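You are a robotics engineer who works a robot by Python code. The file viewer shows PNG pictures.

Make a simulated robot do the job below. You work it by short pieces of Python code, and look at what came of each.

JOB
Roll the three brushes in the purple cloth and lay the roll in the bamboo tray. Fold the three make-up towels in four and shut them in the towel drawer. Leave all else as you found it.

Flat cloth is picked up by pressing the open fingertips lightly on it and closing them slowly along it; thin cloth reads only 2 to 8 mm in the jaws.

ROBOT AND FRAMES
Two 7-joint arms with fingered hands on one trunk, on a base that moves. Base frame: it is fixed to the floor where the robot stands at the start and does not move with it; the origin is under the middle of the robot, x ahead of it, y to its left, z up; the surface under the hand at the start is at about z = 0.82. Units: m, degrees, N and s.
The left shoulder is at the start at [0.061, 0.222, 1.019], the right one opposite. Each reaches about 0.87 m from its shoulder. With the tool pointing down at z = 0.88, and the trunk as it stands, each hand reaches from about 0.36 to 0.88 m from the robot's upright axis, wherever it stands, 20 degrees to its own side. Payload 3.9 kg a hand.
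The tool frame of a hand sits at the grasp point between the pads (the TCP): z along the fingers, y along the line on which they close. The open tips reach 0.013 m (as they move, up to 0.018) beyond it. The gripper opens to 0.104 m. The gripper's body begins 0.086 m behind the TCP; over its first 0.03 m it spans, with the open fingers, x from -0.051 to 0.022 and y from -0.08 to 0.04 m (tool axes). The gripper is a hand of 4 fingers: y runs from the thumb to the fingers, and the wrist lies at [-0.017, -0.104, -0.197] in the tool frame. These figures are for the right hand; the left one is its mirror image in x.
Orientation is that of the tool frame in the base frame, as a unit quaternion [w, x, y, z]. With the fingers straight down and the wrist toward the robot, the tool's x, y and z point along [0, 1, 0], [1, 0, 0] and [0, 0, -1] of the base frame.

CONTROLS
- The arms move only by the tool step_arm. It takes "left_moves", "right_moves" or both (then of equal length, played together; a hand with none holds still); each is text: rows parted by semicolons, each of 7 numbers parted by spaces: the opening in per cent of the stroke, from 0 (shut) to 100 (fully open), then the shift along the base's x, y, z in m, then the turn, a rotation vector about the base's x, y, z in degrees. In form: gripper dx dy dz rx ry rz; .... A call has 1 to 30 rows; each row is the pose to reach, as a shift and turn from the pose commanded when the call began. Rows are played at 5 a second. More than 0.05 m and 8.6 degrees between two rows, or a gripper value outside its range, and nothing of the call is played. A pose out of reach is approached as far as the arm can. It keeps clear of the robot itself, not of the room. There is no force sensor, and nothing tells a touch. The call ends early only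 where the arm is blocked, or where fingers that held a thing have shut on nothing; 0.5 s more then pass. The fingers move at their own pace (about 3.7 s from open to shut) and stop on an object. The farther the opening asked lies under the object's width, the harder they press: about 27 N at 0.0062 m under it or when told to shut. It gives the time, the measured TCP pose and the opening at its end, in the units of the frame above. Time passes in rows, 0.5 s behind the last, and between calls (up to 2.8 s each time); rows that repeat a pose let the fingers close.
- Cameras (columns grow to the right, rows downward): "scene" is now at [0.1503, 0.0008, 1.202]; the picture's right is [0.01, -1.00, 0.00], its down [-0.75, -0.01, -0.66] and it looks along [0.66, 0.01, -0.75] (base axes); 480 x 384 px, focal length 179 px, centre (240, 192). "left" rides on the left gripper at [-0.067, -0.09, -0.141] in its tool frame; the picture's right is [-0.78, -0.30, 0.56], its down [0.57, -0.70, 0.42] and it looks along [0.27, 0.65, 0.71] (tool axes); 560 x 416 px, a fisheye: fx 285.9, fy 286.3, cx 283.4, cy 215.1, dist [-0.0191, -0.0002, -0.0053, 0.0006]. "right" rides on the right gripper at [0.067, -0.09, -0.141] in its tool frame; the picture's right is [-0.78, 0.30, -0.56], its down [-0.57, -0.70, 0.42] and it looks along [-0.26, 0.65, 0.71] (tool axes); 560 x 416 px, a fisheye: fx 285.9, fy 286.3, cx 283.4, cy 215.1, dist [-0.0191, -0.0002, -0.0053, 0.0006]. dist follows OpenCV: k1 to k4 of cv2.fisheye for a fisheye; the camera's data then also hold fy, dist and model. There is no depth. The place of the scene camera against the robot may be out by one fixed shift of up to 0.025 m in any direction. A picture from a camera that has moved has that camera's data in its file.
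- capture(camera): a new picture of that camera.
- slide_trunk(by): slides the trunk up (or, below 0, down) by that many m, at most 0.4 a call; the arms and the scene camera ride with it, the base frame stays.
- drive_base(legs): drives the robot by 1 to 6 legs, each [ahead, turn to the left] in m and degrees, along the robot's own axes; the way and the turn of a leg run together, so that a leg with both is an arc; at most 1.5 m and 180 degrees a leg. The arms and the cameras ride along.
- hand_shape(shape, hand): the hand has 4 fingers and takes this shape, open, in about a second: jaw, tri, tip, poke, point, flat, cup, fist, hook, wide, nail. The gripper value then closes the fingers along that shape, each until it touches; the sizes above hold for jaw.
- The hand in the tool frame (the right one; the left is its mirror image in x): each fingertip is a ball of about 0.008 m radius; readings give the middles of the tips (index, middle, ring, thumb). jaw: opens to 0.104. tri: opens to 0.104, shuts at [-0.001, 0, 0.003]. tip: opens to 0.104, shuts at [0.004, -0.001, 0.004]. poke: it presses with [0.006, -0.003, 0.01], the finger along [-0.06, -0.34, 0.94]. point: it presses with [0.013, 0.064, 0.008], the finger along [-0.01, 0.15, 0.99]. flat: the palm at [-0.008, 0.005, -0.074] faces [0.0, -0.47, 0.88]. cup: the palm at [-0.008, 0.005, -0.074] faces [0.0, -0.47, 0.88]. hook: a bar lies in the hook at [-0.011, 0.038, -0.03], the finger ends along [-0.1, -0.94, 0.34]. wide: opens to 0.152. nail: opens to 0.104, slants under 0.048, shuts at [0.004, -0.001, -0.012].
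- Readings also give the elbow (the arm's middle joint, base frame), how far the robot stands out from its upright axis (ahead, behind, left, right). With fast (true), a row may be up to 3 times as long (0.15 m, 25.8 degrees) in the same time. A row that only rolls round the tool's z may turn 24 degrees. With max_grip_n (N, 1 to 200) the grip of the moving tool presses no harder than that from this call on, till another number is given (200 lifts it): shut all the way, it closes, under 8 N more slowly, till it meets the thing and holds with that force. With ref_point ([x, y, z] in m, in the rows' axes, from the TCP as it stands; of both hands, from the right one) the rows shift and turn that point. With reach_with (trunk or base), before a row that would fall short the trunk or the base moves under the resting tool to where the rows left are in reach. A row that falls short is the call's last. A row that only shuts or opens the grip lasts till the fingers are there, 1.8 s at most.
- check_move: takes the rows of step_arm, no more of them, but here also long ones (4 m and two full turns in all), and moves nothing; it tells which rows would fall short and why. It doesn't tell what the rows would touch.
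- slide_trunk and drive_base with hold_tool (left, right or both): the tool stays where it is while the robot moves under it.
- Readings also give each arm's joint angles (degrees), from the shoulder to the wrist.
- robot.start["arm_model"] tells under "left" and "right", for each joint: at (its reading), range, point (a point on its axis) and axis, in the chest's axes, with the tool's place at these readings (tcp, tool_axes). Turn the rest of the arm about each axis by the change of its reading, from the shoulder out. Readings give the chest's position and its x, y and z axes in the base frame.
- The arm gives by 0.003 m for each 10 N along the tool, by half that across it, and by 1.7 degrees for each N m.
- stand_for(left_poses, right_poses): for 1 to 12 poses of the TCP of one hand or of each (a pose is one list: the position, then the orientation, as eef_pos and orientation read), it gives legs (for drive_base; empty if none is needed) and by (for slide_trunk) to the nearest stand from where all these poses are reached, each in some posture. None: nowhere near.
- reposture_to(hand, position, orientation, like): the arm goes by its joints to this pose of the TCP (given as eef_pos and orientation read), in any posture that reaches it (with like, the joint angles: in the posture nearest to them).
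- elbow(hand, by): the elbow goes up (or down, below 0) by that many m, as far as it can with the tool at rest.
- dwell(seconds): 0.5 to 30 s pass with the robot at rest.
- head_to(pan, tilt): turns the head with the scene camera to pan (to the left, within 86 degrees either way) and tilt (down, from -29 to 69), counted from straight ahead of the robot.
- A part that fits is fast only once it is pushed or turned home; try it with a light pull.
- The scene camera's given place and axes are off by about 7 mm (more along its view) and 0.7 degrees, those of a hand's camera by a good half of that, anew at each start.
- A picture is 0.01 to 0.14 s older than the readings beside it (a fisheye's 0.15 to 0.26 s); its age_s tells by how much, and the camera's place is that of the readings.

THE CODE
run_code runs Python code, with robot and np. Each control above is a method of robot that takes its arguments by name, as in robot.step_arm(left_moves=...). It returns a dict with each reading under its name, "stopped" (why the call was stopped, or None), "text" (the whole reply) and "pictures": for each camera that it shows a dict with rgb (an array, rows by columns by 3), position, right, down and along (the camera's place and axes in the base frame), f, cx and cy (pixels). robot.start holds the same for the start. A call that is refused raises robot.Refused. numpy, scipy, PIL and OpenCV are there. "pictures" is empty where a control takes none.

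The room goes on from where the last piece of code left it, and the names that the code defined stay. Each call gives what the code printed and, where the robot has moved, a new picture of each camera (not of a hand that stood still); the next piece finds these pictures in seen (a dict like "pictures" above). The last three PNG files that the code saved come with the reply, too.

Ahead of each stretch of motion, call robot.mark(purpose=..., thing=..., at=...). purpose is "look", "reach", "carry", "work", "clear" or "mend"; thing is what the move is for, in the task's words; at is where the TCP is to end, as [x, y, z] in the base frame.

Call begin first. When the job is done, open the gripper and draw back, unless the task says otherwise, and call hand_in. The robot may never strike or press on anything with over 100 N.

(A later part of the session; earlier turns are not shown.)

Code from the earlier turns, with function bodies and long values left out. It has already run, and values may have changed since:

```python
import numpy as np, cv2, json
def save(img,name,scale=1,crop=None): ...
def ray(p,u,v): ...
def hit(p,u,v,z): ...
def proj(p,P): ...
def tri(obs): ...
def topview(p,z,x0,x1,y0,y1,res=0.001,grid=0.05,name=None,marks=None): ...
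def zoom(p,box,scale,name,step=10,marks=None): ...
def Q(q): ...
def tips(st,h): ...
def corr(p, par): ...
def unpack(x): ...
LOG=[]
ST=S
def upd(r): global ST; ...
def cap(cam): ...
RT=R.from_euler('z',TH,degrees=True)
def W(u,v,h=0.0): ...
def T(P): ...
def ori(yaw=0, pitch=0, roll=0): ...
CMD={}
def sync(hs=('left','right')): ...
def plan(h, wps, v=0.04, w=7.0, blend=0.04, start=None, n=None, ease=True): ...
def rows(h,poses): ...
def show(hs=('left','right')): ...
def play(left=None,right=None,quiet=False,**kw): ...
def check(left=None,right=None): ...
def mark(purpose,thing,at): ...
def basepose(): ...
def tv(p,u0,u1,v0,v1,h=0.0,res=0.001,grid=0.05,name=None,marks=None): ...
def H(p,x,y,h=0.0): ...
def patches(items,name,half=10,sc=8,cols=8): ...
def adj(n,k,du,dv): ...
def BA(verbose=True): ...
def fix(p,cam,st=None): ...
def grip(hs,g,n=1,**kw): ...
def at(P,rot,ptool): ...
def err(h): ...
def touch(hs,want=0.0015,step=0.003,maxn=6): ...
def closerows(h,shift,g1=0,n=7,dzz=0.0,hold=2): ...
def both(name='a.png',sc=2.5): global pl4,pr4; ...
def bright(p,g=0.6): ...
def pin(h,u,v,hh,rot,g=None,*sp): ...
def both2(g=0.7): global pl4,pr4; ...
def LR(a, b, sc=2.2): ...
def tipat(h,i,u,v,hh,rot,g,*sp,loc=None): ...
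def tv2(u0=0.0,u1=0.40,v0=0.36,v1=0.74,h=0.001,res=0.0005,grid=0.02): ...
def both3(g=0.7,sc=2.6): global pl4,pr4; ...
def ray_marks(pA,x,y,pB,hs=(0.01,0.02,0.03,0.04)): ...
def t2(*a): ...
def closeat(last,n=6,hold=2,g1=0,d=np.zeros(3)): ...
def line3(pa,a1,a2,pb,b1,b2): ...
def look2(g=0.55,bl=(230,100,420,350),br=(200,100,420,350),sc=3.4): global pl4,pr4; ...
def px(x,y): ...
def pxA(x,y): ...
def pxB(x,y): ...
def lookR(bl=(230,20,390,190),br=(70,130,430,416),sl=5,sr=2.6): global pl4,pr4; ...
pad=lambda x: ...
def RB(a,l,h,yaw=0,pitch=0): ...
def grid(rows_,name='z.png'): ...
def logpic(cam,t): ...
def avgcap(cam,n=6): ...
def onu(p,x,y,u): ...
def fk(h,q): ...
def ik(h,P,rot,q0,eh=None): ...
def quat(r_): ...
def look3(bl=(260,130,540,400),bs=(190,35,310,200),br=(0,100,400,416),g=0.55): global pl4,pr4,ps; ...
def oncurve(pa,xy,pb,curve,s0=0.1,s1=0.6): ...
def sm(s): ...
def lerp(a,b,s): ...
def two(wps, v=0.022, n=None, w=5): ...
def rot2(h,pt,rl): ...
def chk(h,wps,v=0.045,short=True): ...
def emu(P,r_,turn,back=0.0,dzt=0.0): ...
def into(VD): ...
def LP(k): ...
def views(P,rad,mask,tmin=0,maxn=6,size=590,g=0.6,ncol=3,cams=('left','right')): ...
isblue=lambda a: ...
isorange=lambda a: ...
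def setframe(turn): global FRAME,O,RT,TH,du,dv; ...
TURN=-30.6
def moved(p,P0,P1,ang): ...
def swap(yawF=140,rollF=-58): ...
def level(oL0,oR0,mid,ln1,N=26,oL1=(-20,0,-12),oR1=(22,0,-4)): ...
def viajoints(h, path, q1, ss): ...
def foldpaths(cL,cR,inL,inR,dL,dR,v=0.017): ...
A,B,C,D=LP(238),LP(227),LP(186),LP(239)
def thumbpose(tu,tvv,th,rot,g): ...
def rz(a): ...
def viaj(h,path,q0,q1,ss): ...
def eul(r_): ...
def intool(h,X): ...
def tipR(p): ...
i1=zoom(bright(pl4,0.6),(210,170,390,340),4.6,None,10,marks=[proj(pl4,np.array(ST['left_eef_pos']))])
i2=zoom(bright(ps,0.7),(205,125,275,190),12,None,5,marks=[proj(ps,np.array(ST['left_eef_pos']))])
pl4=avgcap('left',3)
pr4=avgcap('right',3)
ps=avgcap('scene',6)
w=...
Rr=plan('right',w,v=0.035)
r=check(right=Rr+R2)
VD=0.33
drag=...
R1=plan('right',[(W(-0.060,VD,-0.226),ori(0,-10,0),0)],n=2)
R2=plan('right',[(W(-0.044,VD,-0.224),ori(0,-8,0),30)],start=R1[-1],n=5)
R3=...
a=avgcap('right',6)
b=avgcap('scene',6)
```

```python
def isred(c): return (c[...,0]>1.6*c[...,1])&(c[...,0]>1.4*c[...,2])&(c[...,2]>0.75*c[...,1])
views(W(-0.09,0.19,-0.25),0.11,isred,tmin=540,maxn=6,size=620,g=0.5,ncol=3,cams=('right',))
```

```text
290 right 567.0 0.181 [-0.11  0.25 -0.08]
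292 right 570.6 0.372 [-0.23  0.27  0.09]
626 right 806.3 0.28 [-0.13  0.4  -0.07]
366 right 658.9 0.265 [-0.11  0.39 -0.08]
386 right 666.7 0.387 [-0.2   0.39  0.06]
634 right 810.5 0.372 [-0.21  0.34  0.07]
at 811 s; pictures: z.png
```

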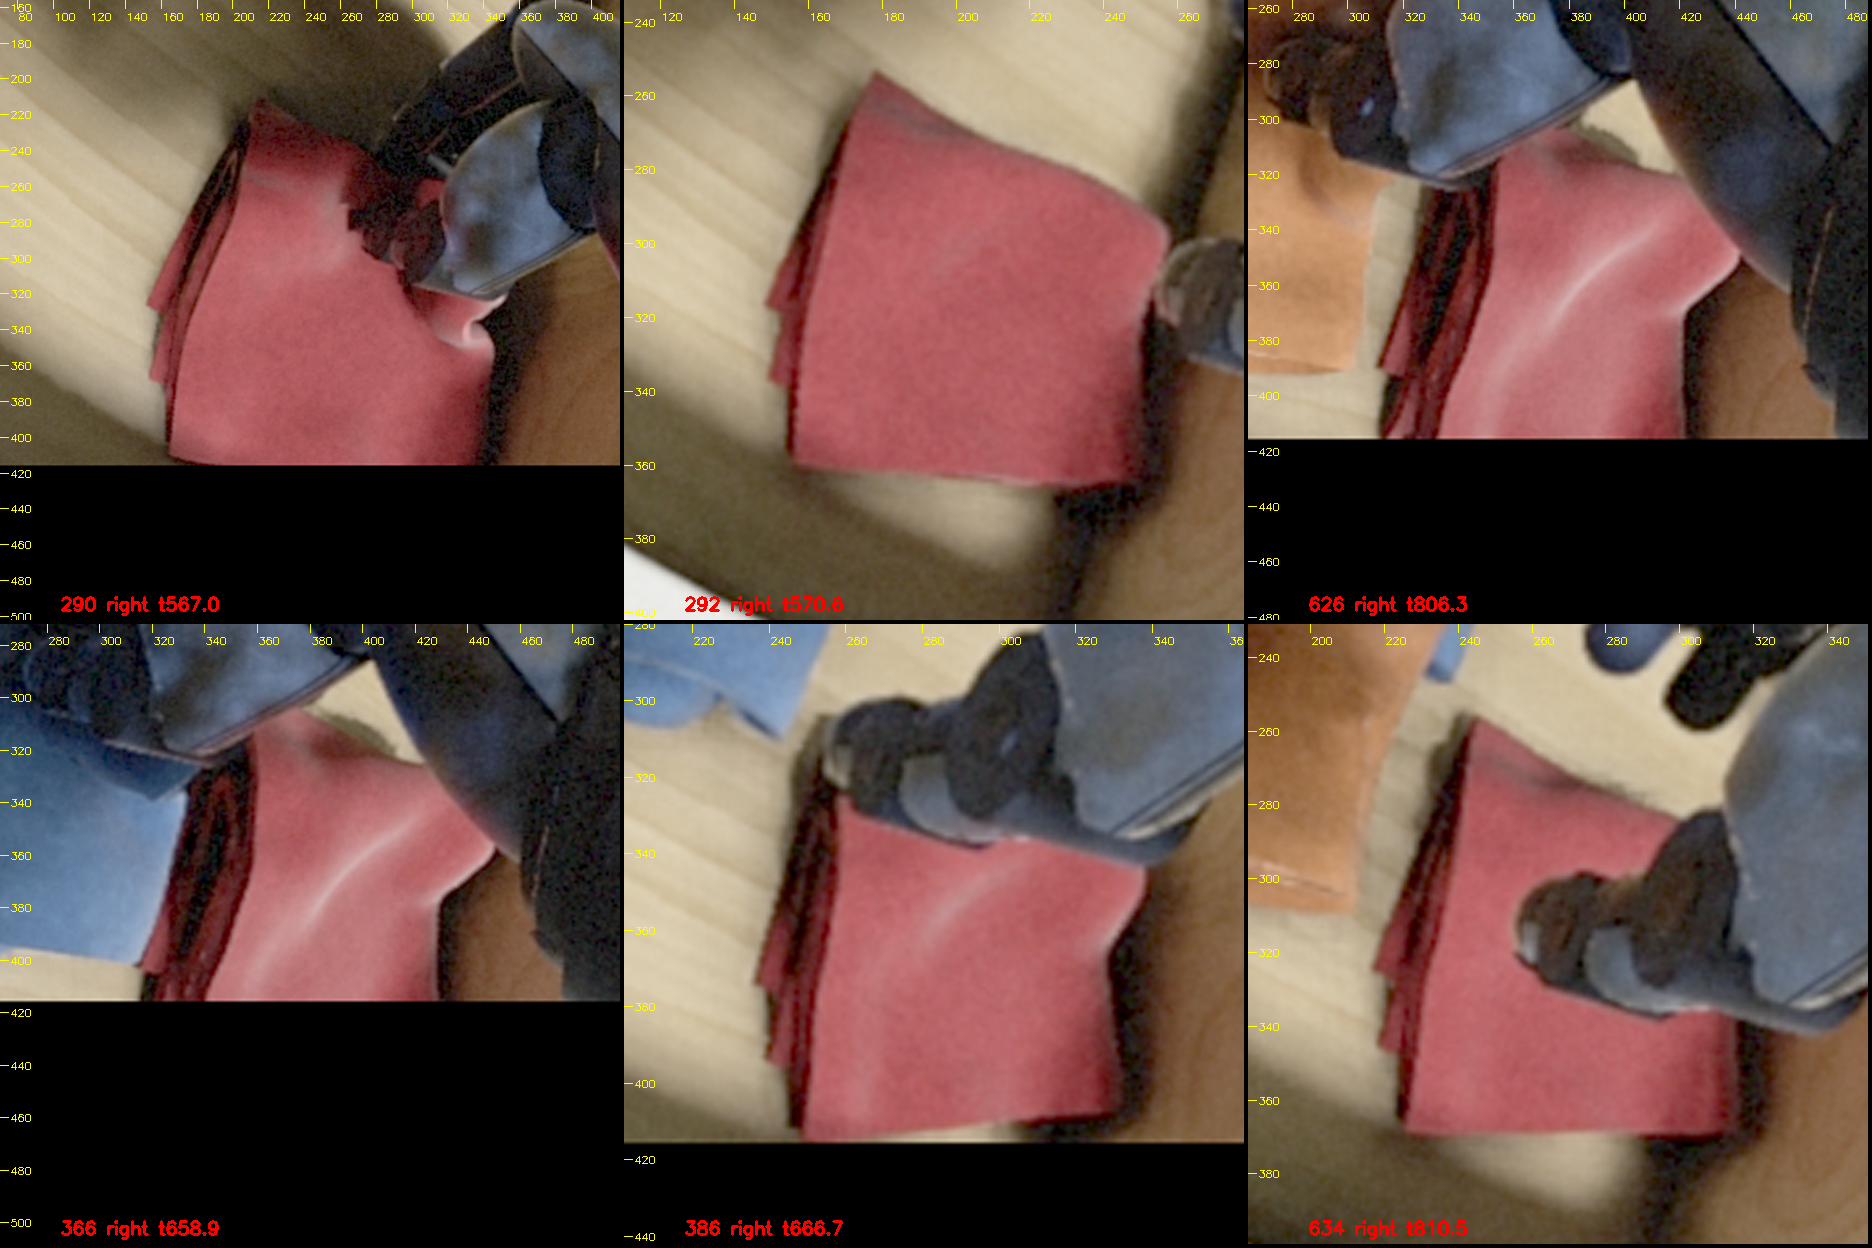

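```python
def avgk(k0,k1):
    q=dict(LP(k0)); q['rgb']=np.mean([np.asarray(LOG[k][1]['rgb'],float) for k in range(k0,k1)],0).round().astype(np.uint8); return q
print([(k,LOG[k][0],LOG[k][2]['time_s']) for k in list(range(365,373))+list(range(625,632))])
A1=avgk(366,371); A2=avgk(626,630)
def sideview(p,v_of_u,u0,u1,h0,h1,res=0.0002):
    us=np.arange(u0,u1,res); hs=np.arange(h1,h0,-res); gu=np.linspace(u0,u1,30); gh=np.linspace(h1,h0,12)
    M=np.array([[proj(p,W(u,v_of_u(u),h)) for u in gu] for h in gh],np.float32)
    from scipy.interpolate import RegularGridInterpolator as RG
    f=RG((gh[::-1],gu),M[::-1]); Hh,Uu=np.meshgrid(hs,us,indexing='ij'); MM=f(np.stack([Hh,Uu],-1)).astype(np.float32)
    im=cv2.remap(np.ascontiguousarray(p['rgb']),MM[...,0],MM[...,1],cv2.INTER_CUBIC)
    for h in np.arange(np.ceil(h0*100)/100,h1,0.01):
        y=int((h1-h)/res); cv2.line(im,(0,y),(im.shape[1],y),(90,90,90),1); cv2.putText(im,f'{h:.2f}',(0,y),0,0.4,(255,255,0),1)
    for u in np.arange(np.ceil(u0*50)/50,u1,0.02):
        x=int((u-u0)/res); cv2.line(im,(x,0),(x,im.shape[0]),(90,90,90),1); cv2.putText(im,f'{u:.2f}',(x,12),0,0.4,(255,255,0),1)
    return im
i1=sideview(bright(A1,0.35),lambda u:0.245,-0.15,0.0,-0.28,-0.21); i2=sideview(bright(A2,0.35),lambda u:0.245,-0.165,-0.015,-0.28,-0.21)
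grid([[i1,i2],[zoom(bright(A1,0.35),(305,295,395,416),7,None,10),zoom(bright(A2,0.35),(300,295,390,416),7,None,10)]],'z.png')
print('top free corner',t2((A2,326,416),(a,225.5,369)))
print('L1',t2((A2,311.5,389),(a,217.5,325)))
B=LP(292)
def sh(p,du_): 
    q=dict(p); q['position']=np.array(p['position'])+RT.apply([du_,0,0]); return q
B=sh(B,-0.013)
print('L4',t2((B,157,360),(a,225.5,369)),'L2',t2((B,149.5,337),(a,218.5,345)),'L1',t2((B,148,316),(a,217.5,325)),'apex',t2((B,178.5,253),(a,244,256)))
```

```text
[(365, 'scene', 655.0), (366, 'right', 658.9), (367, 'right', 658.9), (368, 'right', 658.9), (369, 'right', 658.9), (370, 'right', 658.9), (371, 'scene', 658.9), (372, 'scene', 658.9), (625, 'scene', 801.8), (626, 'right', 806.3), (627, 'right', 806.3), (628, 'right', 806.3), (629, 'right', 806.3), (630, 'scene', 806.3), (631, 'scene', 806.3)]
Traceback (most recent call last):
  File "code295", line 16, in <module>
    i1=sideview(bright(A1,0.35),lambda u:0.245,-0.15,0.0,-0.28,-0.21); i2=sideview(bright(A2,0.35),lambda u:0.245,-0.165,-0.015,-0.28,-0.21)
  File "code295", line 9, in sideview
    f=RG((gh[::-1],gu),M[::-1]); Hh,Uu=np.meshgrid(hs,us,indexing='ij'); MM=f(np.stack([Hh,Uu],-1)).astype(np.float32)
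                                                                            ~^^^^^^^^^^^^^^^^^^^^^^
ValueError: One of the requested xi is out of bounds in dimension 0
at 811 s; pictures: none, as the robot has not moved
```

```python
def sideview(p,v_of_u,u0,u1,h0,h1,res=0.0002):
    us=np.arange(u0,u1,res); hs=np.arange(h1,h0,-res); gu=np.linspace(u0,u1,30); gh=np.linspace(h1,h0,12)
    M=np.array([[proj(p,W(u,v_of_u(u),h)) for u in gu] for h in gh],float)
    from scipy.interpolate import RegularGridInterpolator as RG
    f=RG((gh[::-1],gu),M[::-1],bounds_error=False,fill_value=None); Hh,Uu=np.meshgrid(hs,us,indexing='ij'); MM=f(np.stack([Hh,Uu],-1)).astype(np.float32)
    im=cv2.remap(np.ascontiguousarray(p['rgb']),np.ascontiguousarray(MM[...,0]),np.ascontiguousarray(MM[...,1]),cv2.INTER_CUBIC)
    for h in np.arange(np.ceil(h0*100)/100,h1,0.01):
        y=int((h1-h)/res); cv2.line(im,(0,y),(im.shape[1],y),(90,90,90),1); cv2.putText(im,f'{h:.2f}',(0,y),0,0.4,(255,255,0),1)
    for u in np.arange(np.ceil(u0*50)/50,u1,0.02):
        x=int((u-u0)/res); cv2.line(im,(x,0),(x,im.shape[0]),(90,90,90),1); cv2.putText(im,f'{u:.2f}',(x,12),0,0.4,(255,255,0),1)
    return im
i1=sideview(bright(A1,0.35),lambda u:0.245,-0.15,0.0,-0.28,-0.21); i2=sideview(bright(A2,0.35),lambda u:0.245,-0.165,-0.015,-0.28,-0.21)
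grid([[i1,i2],[zoom(bright(A1,0.35),(305,295,395,416),7,None,10),zoom(bright(A2,0.35),(300,295,390,416),7,None,10)]],'z.png')
print('L1',t2((A2,311.5,389),(a,217.5,325)))
def sh(p,du_): 
    q=dict(p); q['position']=np.array(p['position'])+RT.apply([du_,0,0]); return q
B=sh(LP(292),-0.013)
print('L4',t2((B,157,360),(a,225.5,369)),'L2',t2((B,149.5,337),(a,218.5,345)),'L1',t2((B,148,316),(a,217.5,325)),'apex',t2((B,178.5,253),(a,244,256)))
```

```text
L1 (array([-0.1273,  0.2375, -0.2724]), array([[-0.5,  0.4],
       [ 0.4, -0.3]]))
L4 (array([-0.1749,  0.2088, -0.2604]), array([[-0.6,  0.5],
       [ 0.6, -0.5]])) L2 (array([-0.1516,  0.228 , -0.2652]), array([[-0.1,  0. ],
       [ 0.1, -0. ]])) L1 (array([-0.1315,  0.2423, -0.2564]), array([[-0.1,  0.1],
       [ 0.2, -0.1]])) apex (array([-0.0289,  0.249 , -0.2589]), array([[-0.8,  0.7],
       [ 0.9, -0.7]]))
at 811 s; pictures: z.png
```

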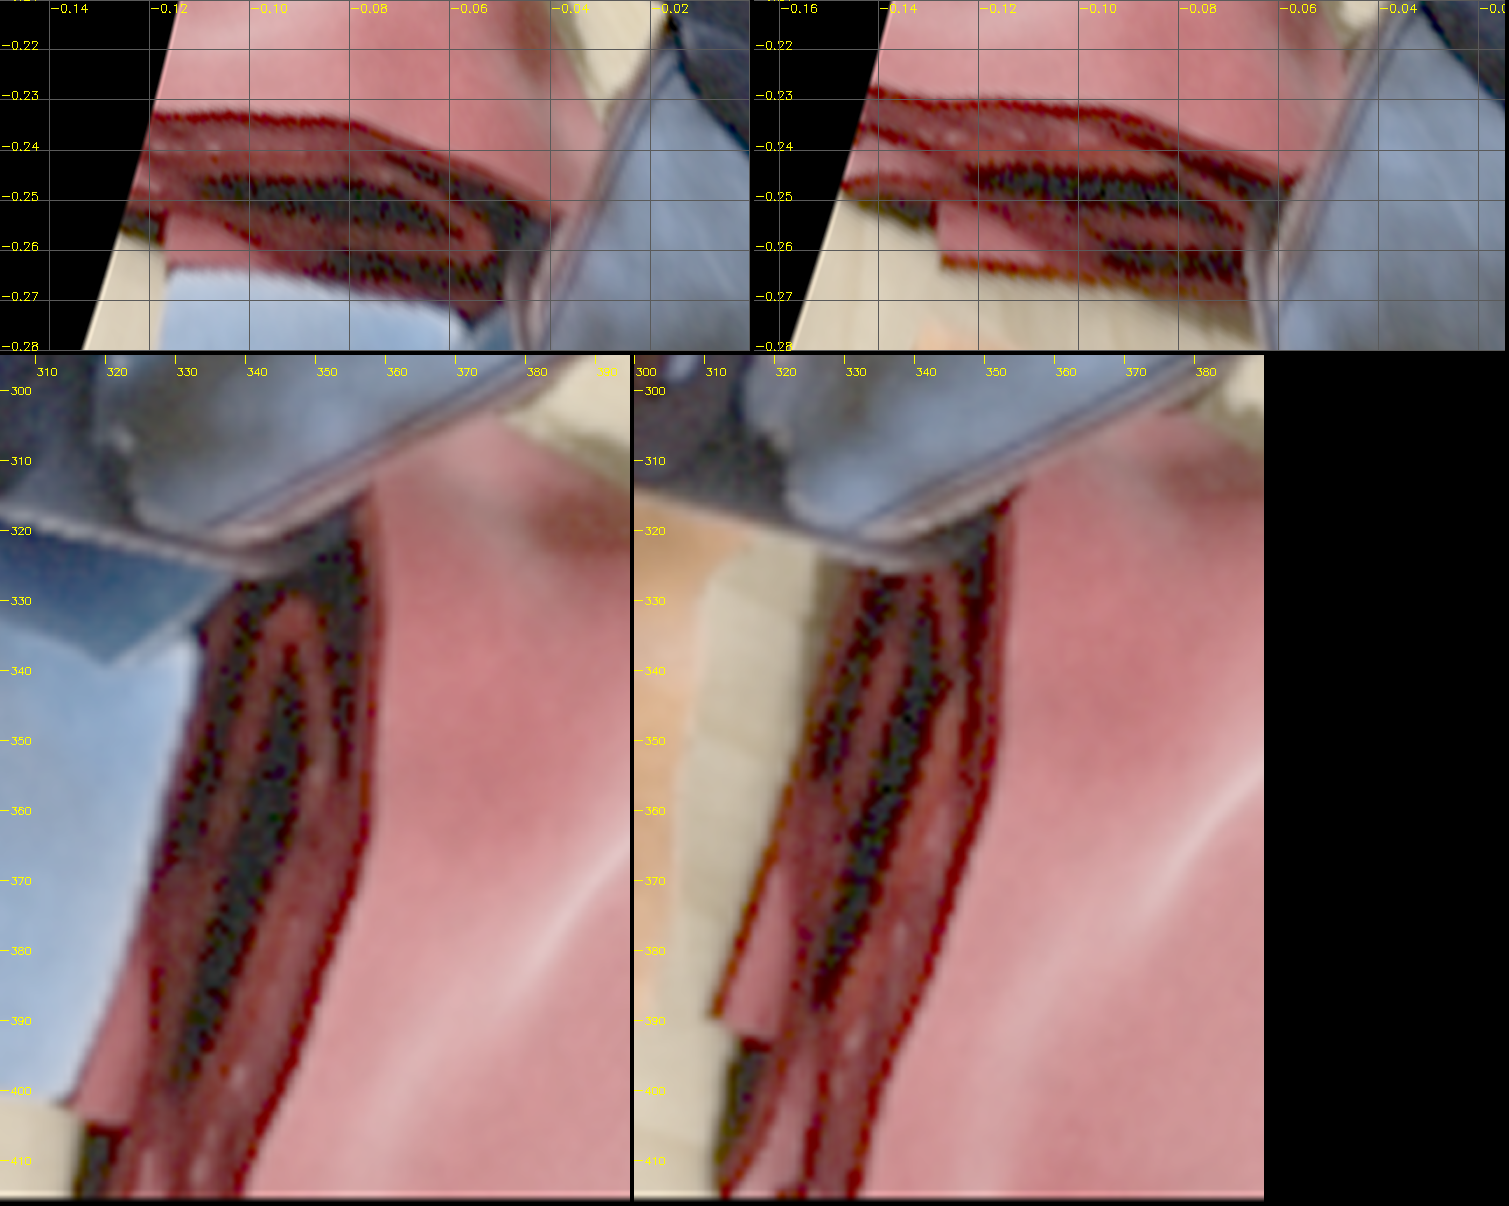

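```python
r0=ori(4,-2,0); Pt=np.array([-0.103,0.214])
Rr=plan('right',[(W(Pt[0]-0.003,Pt[1]+0.004,-0.18),r0,5),(W(*Pt,-0.226),r0,5,0.012)],v=0.025)
r=check(right=Rr+[(W(Pt[0]+0.035,Pt[1]+0.017,-0.235),ori(-5,-2,0),5)])
if 'every row' in r['text']:
    mark('mend','red make-up towel',W(*Pt,-0.232))
    play(right=Rr)
    a=avgcap('right',4)
    zoom(bright(a,0.5),(130,150,420,416),4,'z.png',20)
```

```text
check: every row is in reach
right fingertips at the last pose, as now bent (base frame): [[0.384, 0.066, 0.579], [0.379, 0.047, 0.579], [0.342, 0.036, 0.638], [0.326, 0.072, 0.582]]
right uvh [-0.1024  0.2139 -0.2257] err mm [ 0.6 -0.1  0.3] deg 0.2 gap 0.0053 q [-3.1, 31.0, -11.6, 58.1, -99.3, 35.7, 104.0] elbow [-0.435  0.358  0.158]
    tips [[0.008, 0.0112, 0.0041], [-0.0111, 0.0097, 0.0043], [-0.0303, -0.0061, -0.0541], [-0.0005, -0.0114, 0.003]]  tip h mm [-230.2 -230.3 -171.4 -228.3]
t 813.1 chest [-0.319  0.716  0.41 ] 1.2289
at 813 s; pictures: scene, right, z.png
```

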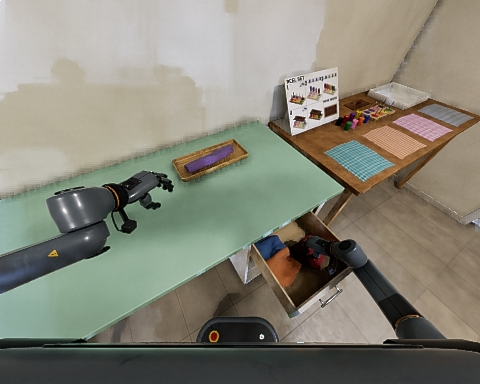

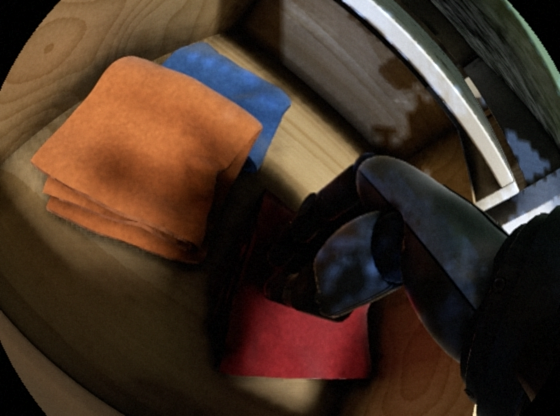

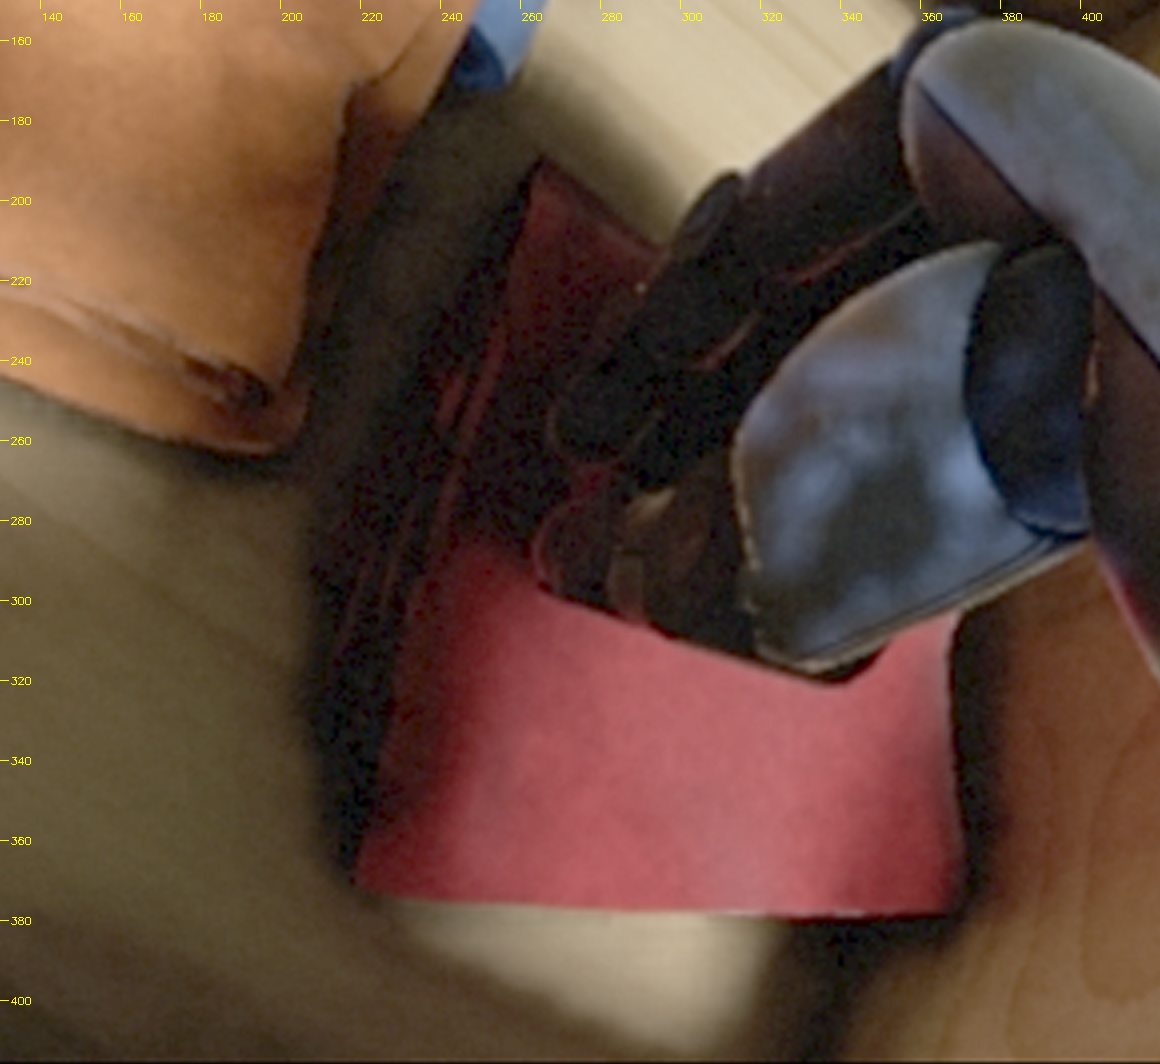

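```python
a0=a
play(right=[(W(*Pt,-0.230),r0,5)]); 
a=avgcap('right',8)
grid([[zoom(bright(a0,0.35),(190,170,310,400),4.2,None,20),zoom(bright(a,0.35),(190,170,310,400),4.2,None,20)]],'z.png')
```

```text
right uvh [-0.1022  0.2139 -0.2298] err mm [ 0.8 -0.1  0.2] deg 0.1 gap 0.0055 q [-2.7, 30.5, -11.5, 56.9, -98.8, 35.5, 102.9] elbow [-0.432  0.358  0.157]
    tips [[0.008, 0.0112, 0.0041], [-0.0111, 0.0097, 0.0043], [-0.0303, -0.0061, -0.0541], [-0.0005, -0.0114, 0.003]]  tip h mm [-234.3 -234.4 -175.5 -232.4]
t 813.6 chest [-0.319  0.716  0.41 ] 1.2289
at 814 s; pictures: scene, right, z.png
```

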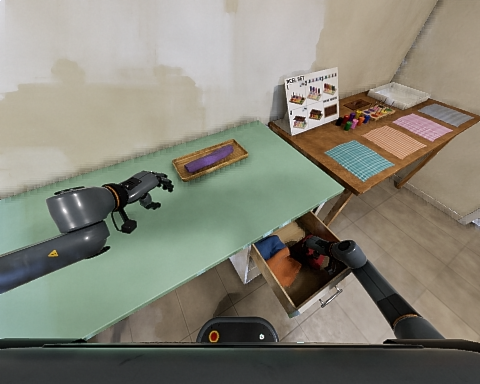

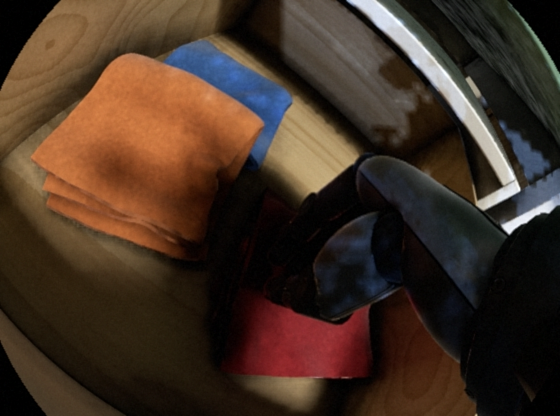

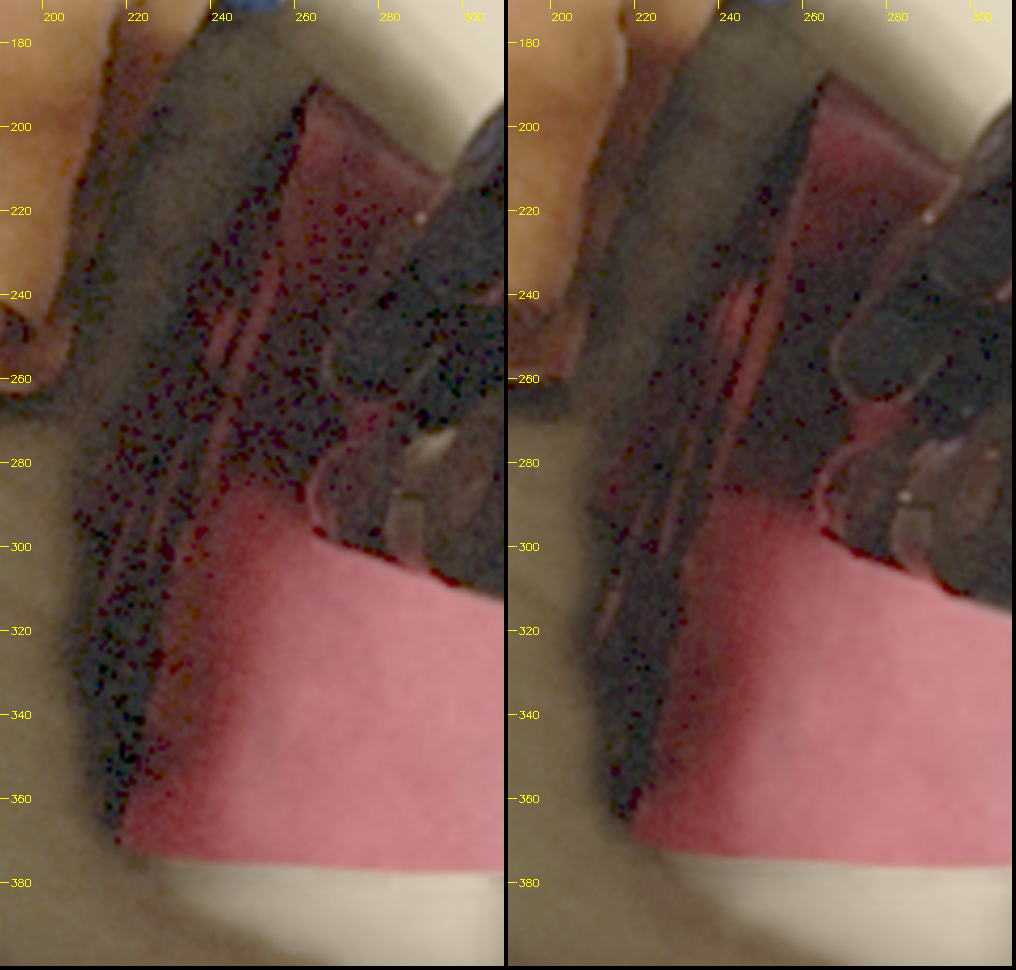

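```python
a0=a
play(right=[(W(*Pt,-0.2335),r0,5)]); 
a=avgcap('right',12)
# warp the earlier picture to the new camera place, on the plane of the top layer
i0=tv(bright(a0,0.35),-0.19,-0.02,0.13,0.28,h=-0.243,res=0.00025,grid=0.02); i1=tv(bright(a,0.35),-0.19,-0.02,0.13,0.28,h=-0.243,res=0.00025,grid=0.02)
d=np.clip(128+4*(cv2.GaussianBlur(i1.astype(float),(0,0),3)-cv2.GaussianBlur(i0.astype(float),(0,0),3)),0,255).astype(np.uint8)
grid([[i0,i1,d]],'z.png')
```

```text
right uvh [-0.1019  0.2143 -0.2333] err mm [1.1 0.3 0.2] deg 0.3 gap 0.0055 q [-2.3, 29.9, -11.4, 55.8, -98.3, 35.4, 101.7] elbow [-0.43   0.36   0.155]
    tips [[0.008, 0.0112, 0.0041], [-0.0111, 0.0097, 0.0043], [-0.0303, -0.0061, -0.0541], [-0.0005, -0.0114, 0.003]]  tip h mm [-237.8 -237.9 -179.  -235.9]
t 814.2 chest [-0.319  0.716  0.41 ] 1.2289
at 814 s; pictures: scene, right, z.png
```

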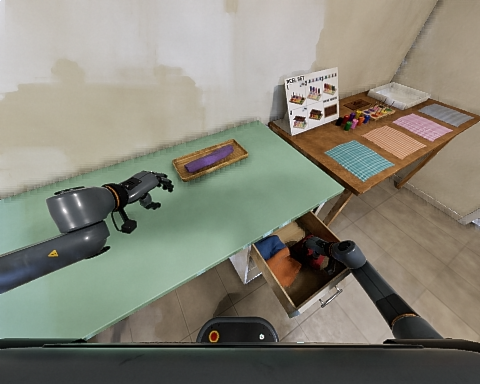

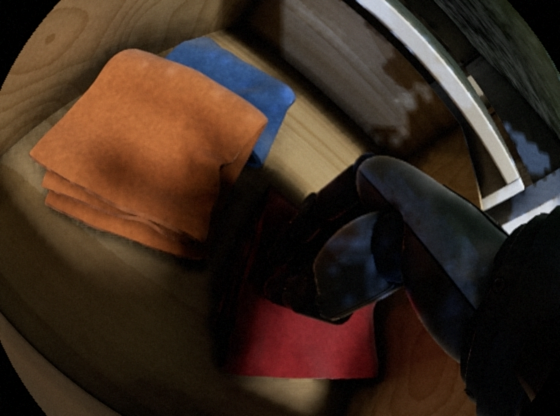

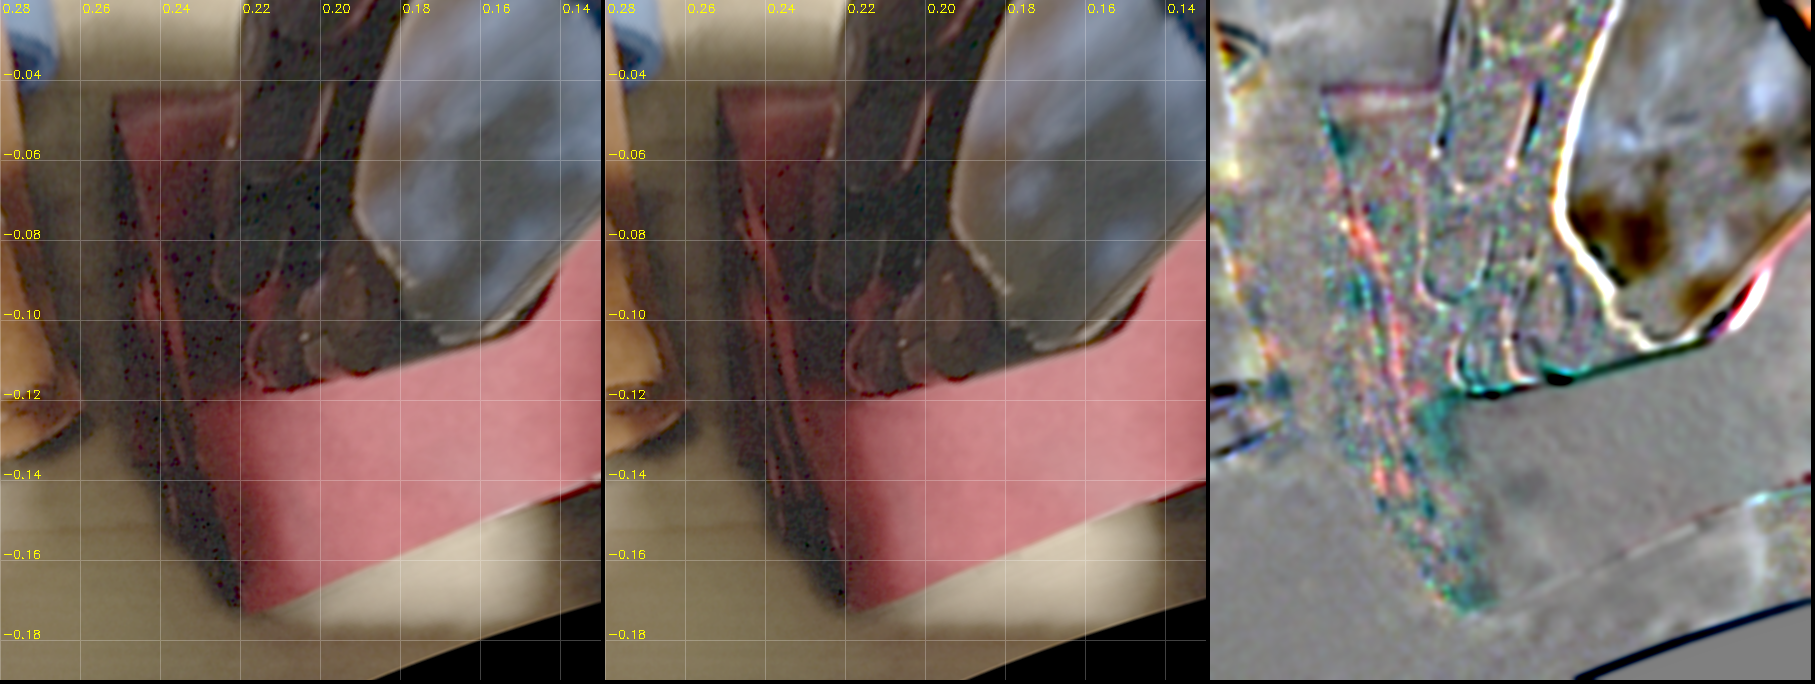

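```python
a0=a
Rr=plan('right',[(W(Pt[0]+0.030,Pt[1]+0.015,-0.2340),ori(-4,-2,0),5)],v=0.005,w=1.5); print(len(Rr))
mark('mend','red make-up towel',Rr[-1][0])
play(right=Rr)
a=avgcap('right',12)
i0=tv(bright(a0,0.4),-0.19,0.01,0.10,0.28,h=-0.25,res=0.00022,grid=0.02); i1=tv(bright(a,0.4),-0.19,0.01,0.10,0.28,h=-0.25,res=0.00022,grid=0.02)
grid([[i0,i1]],'z.png')
```

```text
9
right uvh [-0.0727  0.2287 -0.2336] err mm [ 0.3 -0.3  0.4] deg 0.2 gap 0.0061 q [-1.1, 28.8, -14.1, 57.9, -106.7, 29.6, 117.8] elbow [-0.421  0.362  0.152]
    tips [[0.008, 0.0112, 0.0041], [-0.0111, 0.0097, 0.0043], [-0.0303, -0.0061, -0.0541], [-0.0005, -0.0114, 0.003]]  tip h mm [-238.1 -238.2 -179.4 -236.2]
t 816.1 chest [-0.319  0.716  0.41 ] 1.2289
at 816 s; pictures: scene, right, z.png
```

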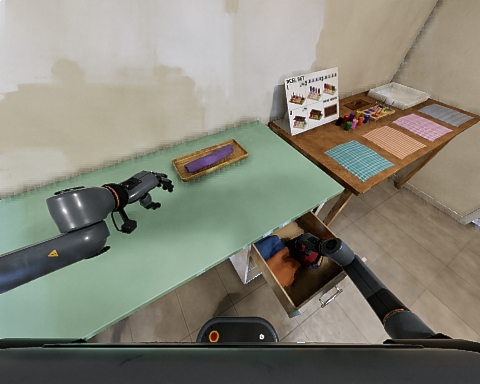

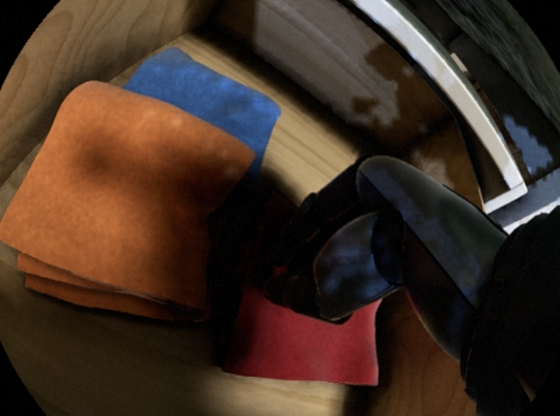

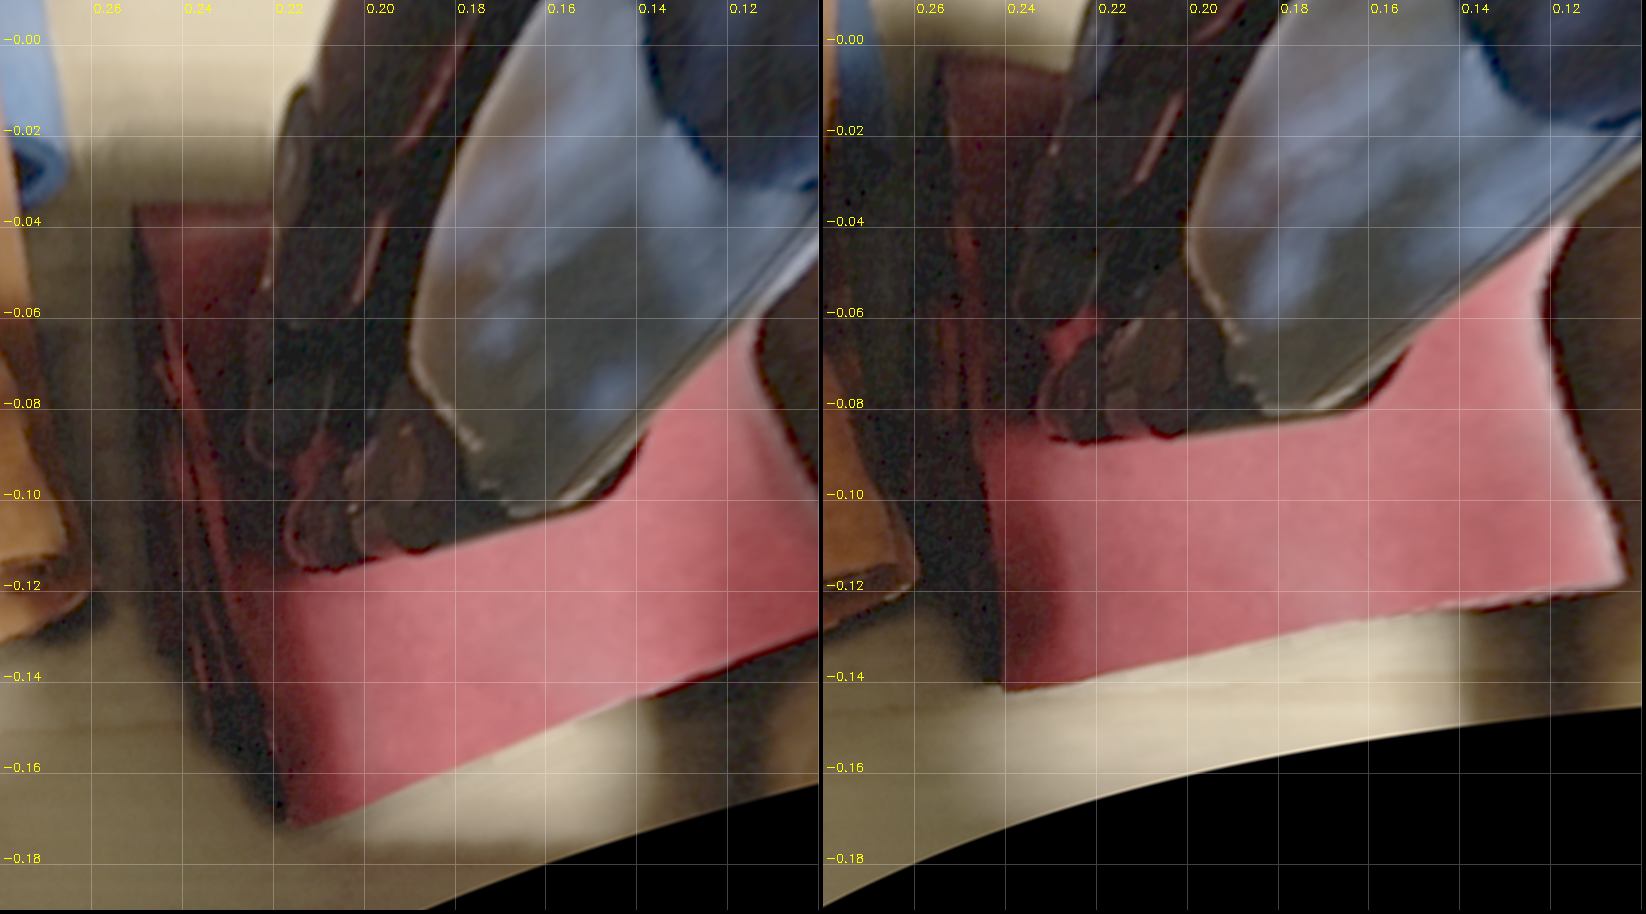

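```python
a=avgcap('right',30)
def stretch(p,box,lo=0,hi=45):
    q=dict(p); x=np.asarray(p['rgb']).astype(float); q['rgb']=(np.clip((x-lo)/(hi-lo),0,1)**0.7*255).astype(np.uint8); return q
i0=tv(stretch(a0,None),-0.19,0.01,0.19,0.29,h=-0.258,res=0.00022,grid=0.02); i1=tv(stretch(a,None),-0.19,0.01,0.19,0.29,h=-0.258,res=0.00022,grid=0.02)
grid([[i0,i1,zoom(stretch(a,None),(185,160,305,390),4,None,20)]],'z.png')
```

```text
at 816 s; pictures: z.png
```

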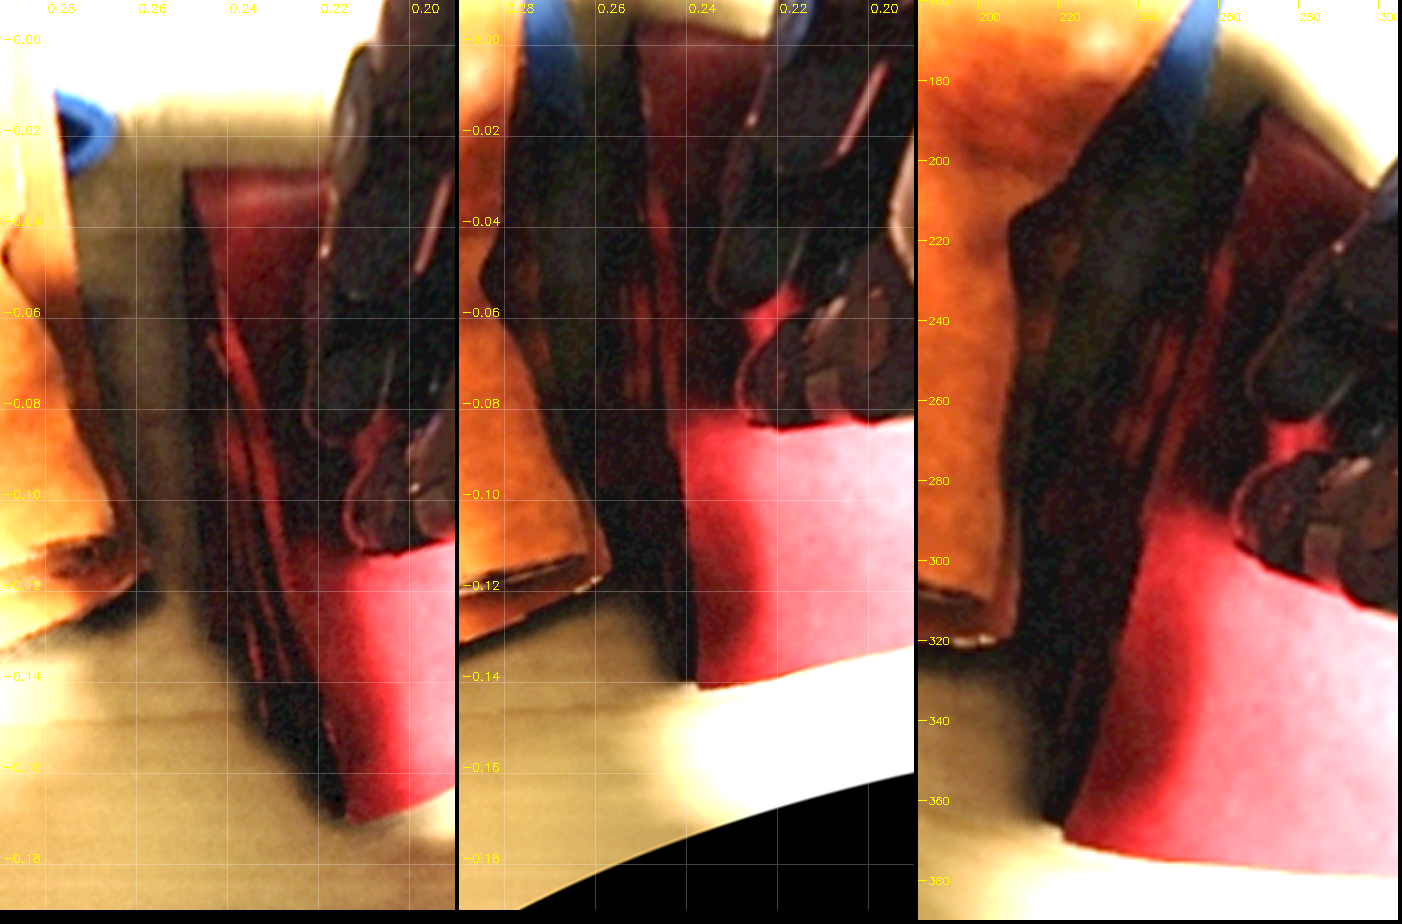

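```python
rq=ori(-81,1,0)
w=[(W(-0.078,0.228,-0.205),ori(-8,-2,0),10,0.015),(W(-0.105,0.215,-0.17),ori(-50,0,0),35),(W(-0.12,0.203,-0.20),rq,50)]
w2=[(W(-0.12,0.203,-0.243),rq,50),(W(-0.11,0.21,-0.12),rq,0),(W(-0.13,0.23,0.05),ori(-72,2,0),0),(W(-0.12,0.30,0.30),ori(-55,8,0),0)]
setframe(TURN)
w2+=[(W(0.25,0.86,0.30),ori(-4,6,0),0),(W(0.255,0.86,0.22),ori(-4,3,0),0),(W(0.255,0.75,0.14),ori(-4,1,0),0),(W(0.255,0.65,0.03),ori(-4,1,0),0)]
setframe(0)
print(chk('right',w)); print(chk('right',w+w2[:1])); print(chk('right',w+w2[:4])); print(chk('right',w+w2))
q=np.array(ST['right_joint angles'],float)
for P,r_,g in plan('right',w+w2,v=0.04)[::4]:
    q,e1,e2,el=ik('right',P,r_,q); print(T(P).round(3),q.round(0),round(e1,4),round(e2,1),el.round(2))
print(T(CMD['left'][0]))
```

```text
(15, 'right hand would fall short: row 9, 10, 11, 12, 13, 14, 15 (row 9: joint 5, 7 at its end (1 is at the shoulder); short by 0.002 m and 3.0 degrees; another posture of the arm reaches the last pose; with reach_with the robot looks f')
(15, 'right hand would fall short: row 9, 10, 11, 12, 13, 14, 15 (row 9: joint 5, 7 at its end (1 is at the shoulder); short by 0.004 m and 7.0 degrees; another posture of the arm reaches the last pose; with reach_with the robot looks f')
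(29, 'right hand would fall short: row 9, 10, 11, 12, 13, 14, 15, 16, 17, 18, 19, 20, 21, 22, 23, 24, 25, 26, 27, 28, 29 (row 9: joint 5, 7 at its end (1 is at the shoulder); short by 0.004 m and 7.0 degrees; another posture of the arm ')
(47, 'right hand would fall short: row 6, 7, 8, 9, 10, 11, 12, 13, 14, 15, 16, 17, 18, 19, 20, 21, 22, 23, 24, 25, 26, 27, 28, 29, 30 (row 6: joint 5, 7 at its end (1 is at the shoulder); short by 0.005 m and 7.0 degrees; another postur')
[-0.074  0.229 -0.229] [  -2.   29.  -14.   60. -109.   30.  121.] 0.0 0.0 [-0.43  0.36  0.15]
[-0.088  0.223 -0.192] [ -12.   22.    1.   78. -139.   35.  152.] 0.0 0.0 [-0.46  0.41  0.14]
[-0.105  0.215 -0.173] [  -9.  -22.   41.   91. -163.   38.  139.] 0.0008 3.2 [-0.34  0.58  0.13]
[-0.118  0.204 -0.2  ] [ -10.  -22.   42.   84. -163.   23.  158.] 0.0039 13.0 [-0.35  0.58  0.13]
[-0.114  0.207 -0.17 ] [ -14.  -22.   38.   91. -163.   26.  164.] 0.0048 16.8 [-0.36  0.59  0.14]
[-0.12   0.22  -0.032] [ -24.  -22.   29.  120. -163.   49.  170.] 0.0057 19.0 [-0.39  0.61  0.15]
[-0.127  0.25   0.122] [ -19.  -15.   31.  143. -163.   82.  171.] 0.0079 17.1 [-0.39  0.58  0.13]
[-0.121  0.293  0.273] [   7.    5.   43.  143. -141.  114.  171.] 0.0289 29.5 [-0.34  0.42  0.13]
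[-0.013  0.374  0.3  ] [  18.   -7.   19.  143. -163.  114.  171.] 0.0208 31.1 [-0.26  0.46  0.14]
[0.117 0.463 0.3  ] [  19.  -13.    3.  129. -163.   95.  171.] 0.0147 41.3 [-0.24  0.49  0.15]
[0.238 0.546 0.289] [  37.  -16.   -2.   98. -163.   84.  171.] 0.0128 45.0 [-0.17  0.48  0.2 ]
[0.215 0.493 0.173] [  21.  -12.   -3.  100. -163.   76.  171.] 0.0102 36.7 [-0.23  0.48  0.16]
[0.158 0.395 0.065] [   9.   -4.    1.  101. -163.   68.  171.] 0.0066 24.2 [-0.3   0.47  0.13]
[0.2056 0.6765 0.14  ]
at 816 s; pictures: scene
```

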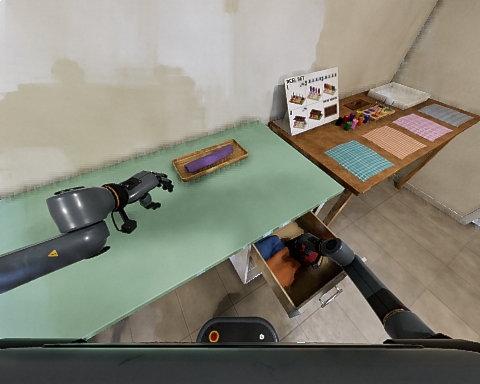

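```python
q0=np.array(ST['right_joint angles'],float)
for seed in ([0,30,-10,60,-20,-30,0],[0,30,-30,60,20,-30,-20],[-10,20,0,70,30,-30,-40]):
    q1,e1,e2,el=ik('right',W(-0.12,0.203,-0.19),rq,np.array(seed,float)); print(q1.round(0),round(e1,4),round(e2,1),el.round(2))
q1=ik('right',W(-0.12,0.203,-0.19),rq,np.array([0,30,-30,60,20,-30,-20.]))[0]
P1=plan('right',[(W(-0.078,0.228,-0.20),ori(-4,-2,0),8,0.015)],ease=False)
qa=ik('right',P1[-1][0],P1[-1][1],q0)[0]
N=16; ss=[0.6*sm(i/N)+0.4*i/N for i in range(1,N+1)]
path=[(lerp(P1[-1][0],W(-0.12,0.203,-0.19),s)+np.array([0,0,0.035*np.sin(np.pi*s)]),None,8+42*s) for s in ss]
P2=viaj('right',path,qa,q1,ss); print([tuple(int(v) for v in eul(x[1])) for x in P2])
r=check(right=P1+P2)
rest=plan('right',w2,start=P2[-1],v=0.04)
r=check(right=P1[-1:]+P2[1::2]+rest[3::3]); print(len(rest))
q=q1.copy()
for P,r_,g in rest[::4]:
    q,e1,e2,el=ik('right',P,r_,q); print(T(P).round(3),q.round(0),round(e1,4),round(e2,1),el.round(2))
```

```text
[-12.  -8.   5.  80. -44. -45.  65.] 0.0 0.0 [-0.38  0.54  0.12]
[-13.  -0.  -4.  81. -39. -49.  72.] 0.0 0.0 [-0.41  0.51  0.12]
[-10. -16.  14.  80. -48. -41.  58.] 0.0 0.0 [-0.35  0.56  0.13]
[(-5, 0, 0), (-7, 3, -1), (-10, 7, -1), (-14, 11, -2), (-20, 14, -1), (-26, 17, -1), (-34, 20, 0), (-41, 20, 2), (-49, 20, 3), (-56, 18, 4), (-63, 16, 4), (-69, 12, 4), (-74, 9, 3), (-77, 6, 2), (-80, 3, 1), (-81, 1, 0)]
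check: right hand would fall short: row 14, 15, 16, 17, 18, 19 (row 14: the arm would meet the robot's body; short by 0.004 m and 6.0 degrees; another posture of the arm reaches the last pose; with reach_with the robot looks for a place from which the rows are in reach)
right fingertips at the last pose, as now bent (base frame): [[0.307, 0.034, 0.625], [0.288, 0.035, 0.625], [0.269, 0.053, 0.683], [0.299, 0.056, 0.626]]
check: right hand would fall short: row 7, 8, 9, 10, 11, 12, 13, 14, 15, 16, 17, 18, 19, 20, 21 (row 7: the arm would meet the robot's body; short by 0.011 m and 12.0 degrees; another posture of the arm reaches the last pose; with reach_with the robot looks for a place from which the rows are in reach)
right fingertips at the last pose, as now bent (base frame): [[0.618, 0.186, 0.879], [0.604, 0.173, 0.879], [0.578, 0.172, 0.937], [0.596, 0.196, 0.88]]
39
[-0.12   0.203 -0.203] [-12.   0.  -4.  78. -41. -47.  74.] 0.0 0.0 [-0.4   0.51  0.12]
[-0.113  0.208 -0.162] [-15.  -1.  -5.  87. -38. -54.  68.] 0.0 0.0 [-0.41  0.52  0.12]
[-0.122  0.222 -0.022] [-21.   0.  -9. 117. -31. -71.  50.] 0.0 0.0 [-0.44  0.53  0.13]
[-0.127  0.253  0.131] [-17.   3. -13. 142. -27. -93.  35.] 0.0 0.0 [-0.43  0.51  0.13]
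[-0.119  0.295  0.279] [  16.  -22.  -10.  143.  -56. -114.   -2.] 0.0063 7.2 [-0.23  0.54  0.16]
[-0.008  0.377  0.3  ] [  18.  -22.  -27.  134.  -50. -114.   13.] 0.0005 1.0 [-0.22  0.55  0.17]
[0.121 0.466 0.3  ] [  33.  -22.  -30.  110.  -38. -113.   31.] 0.0 0.0 [-0.18  0.53  0.2 ]
[0.24  0.547 0.287] [  51.  -22.  -30.   82.  -21. -104.   47.] 0.0 0.0 [-0.12  0.52  0.25]
[0.215 0.491 0.172] [ 34. -14. -34.  89. -20. -95.  45.] 0.0 0.0 [-0.18  0.49  0.19]
[0.157 0.394 0.064] [ 17.  -2. -31.  97. -17. -82.  39.] 0.0 0.0 [-0.27  0.46  0.14]
at 816 s; pictures: scene
```

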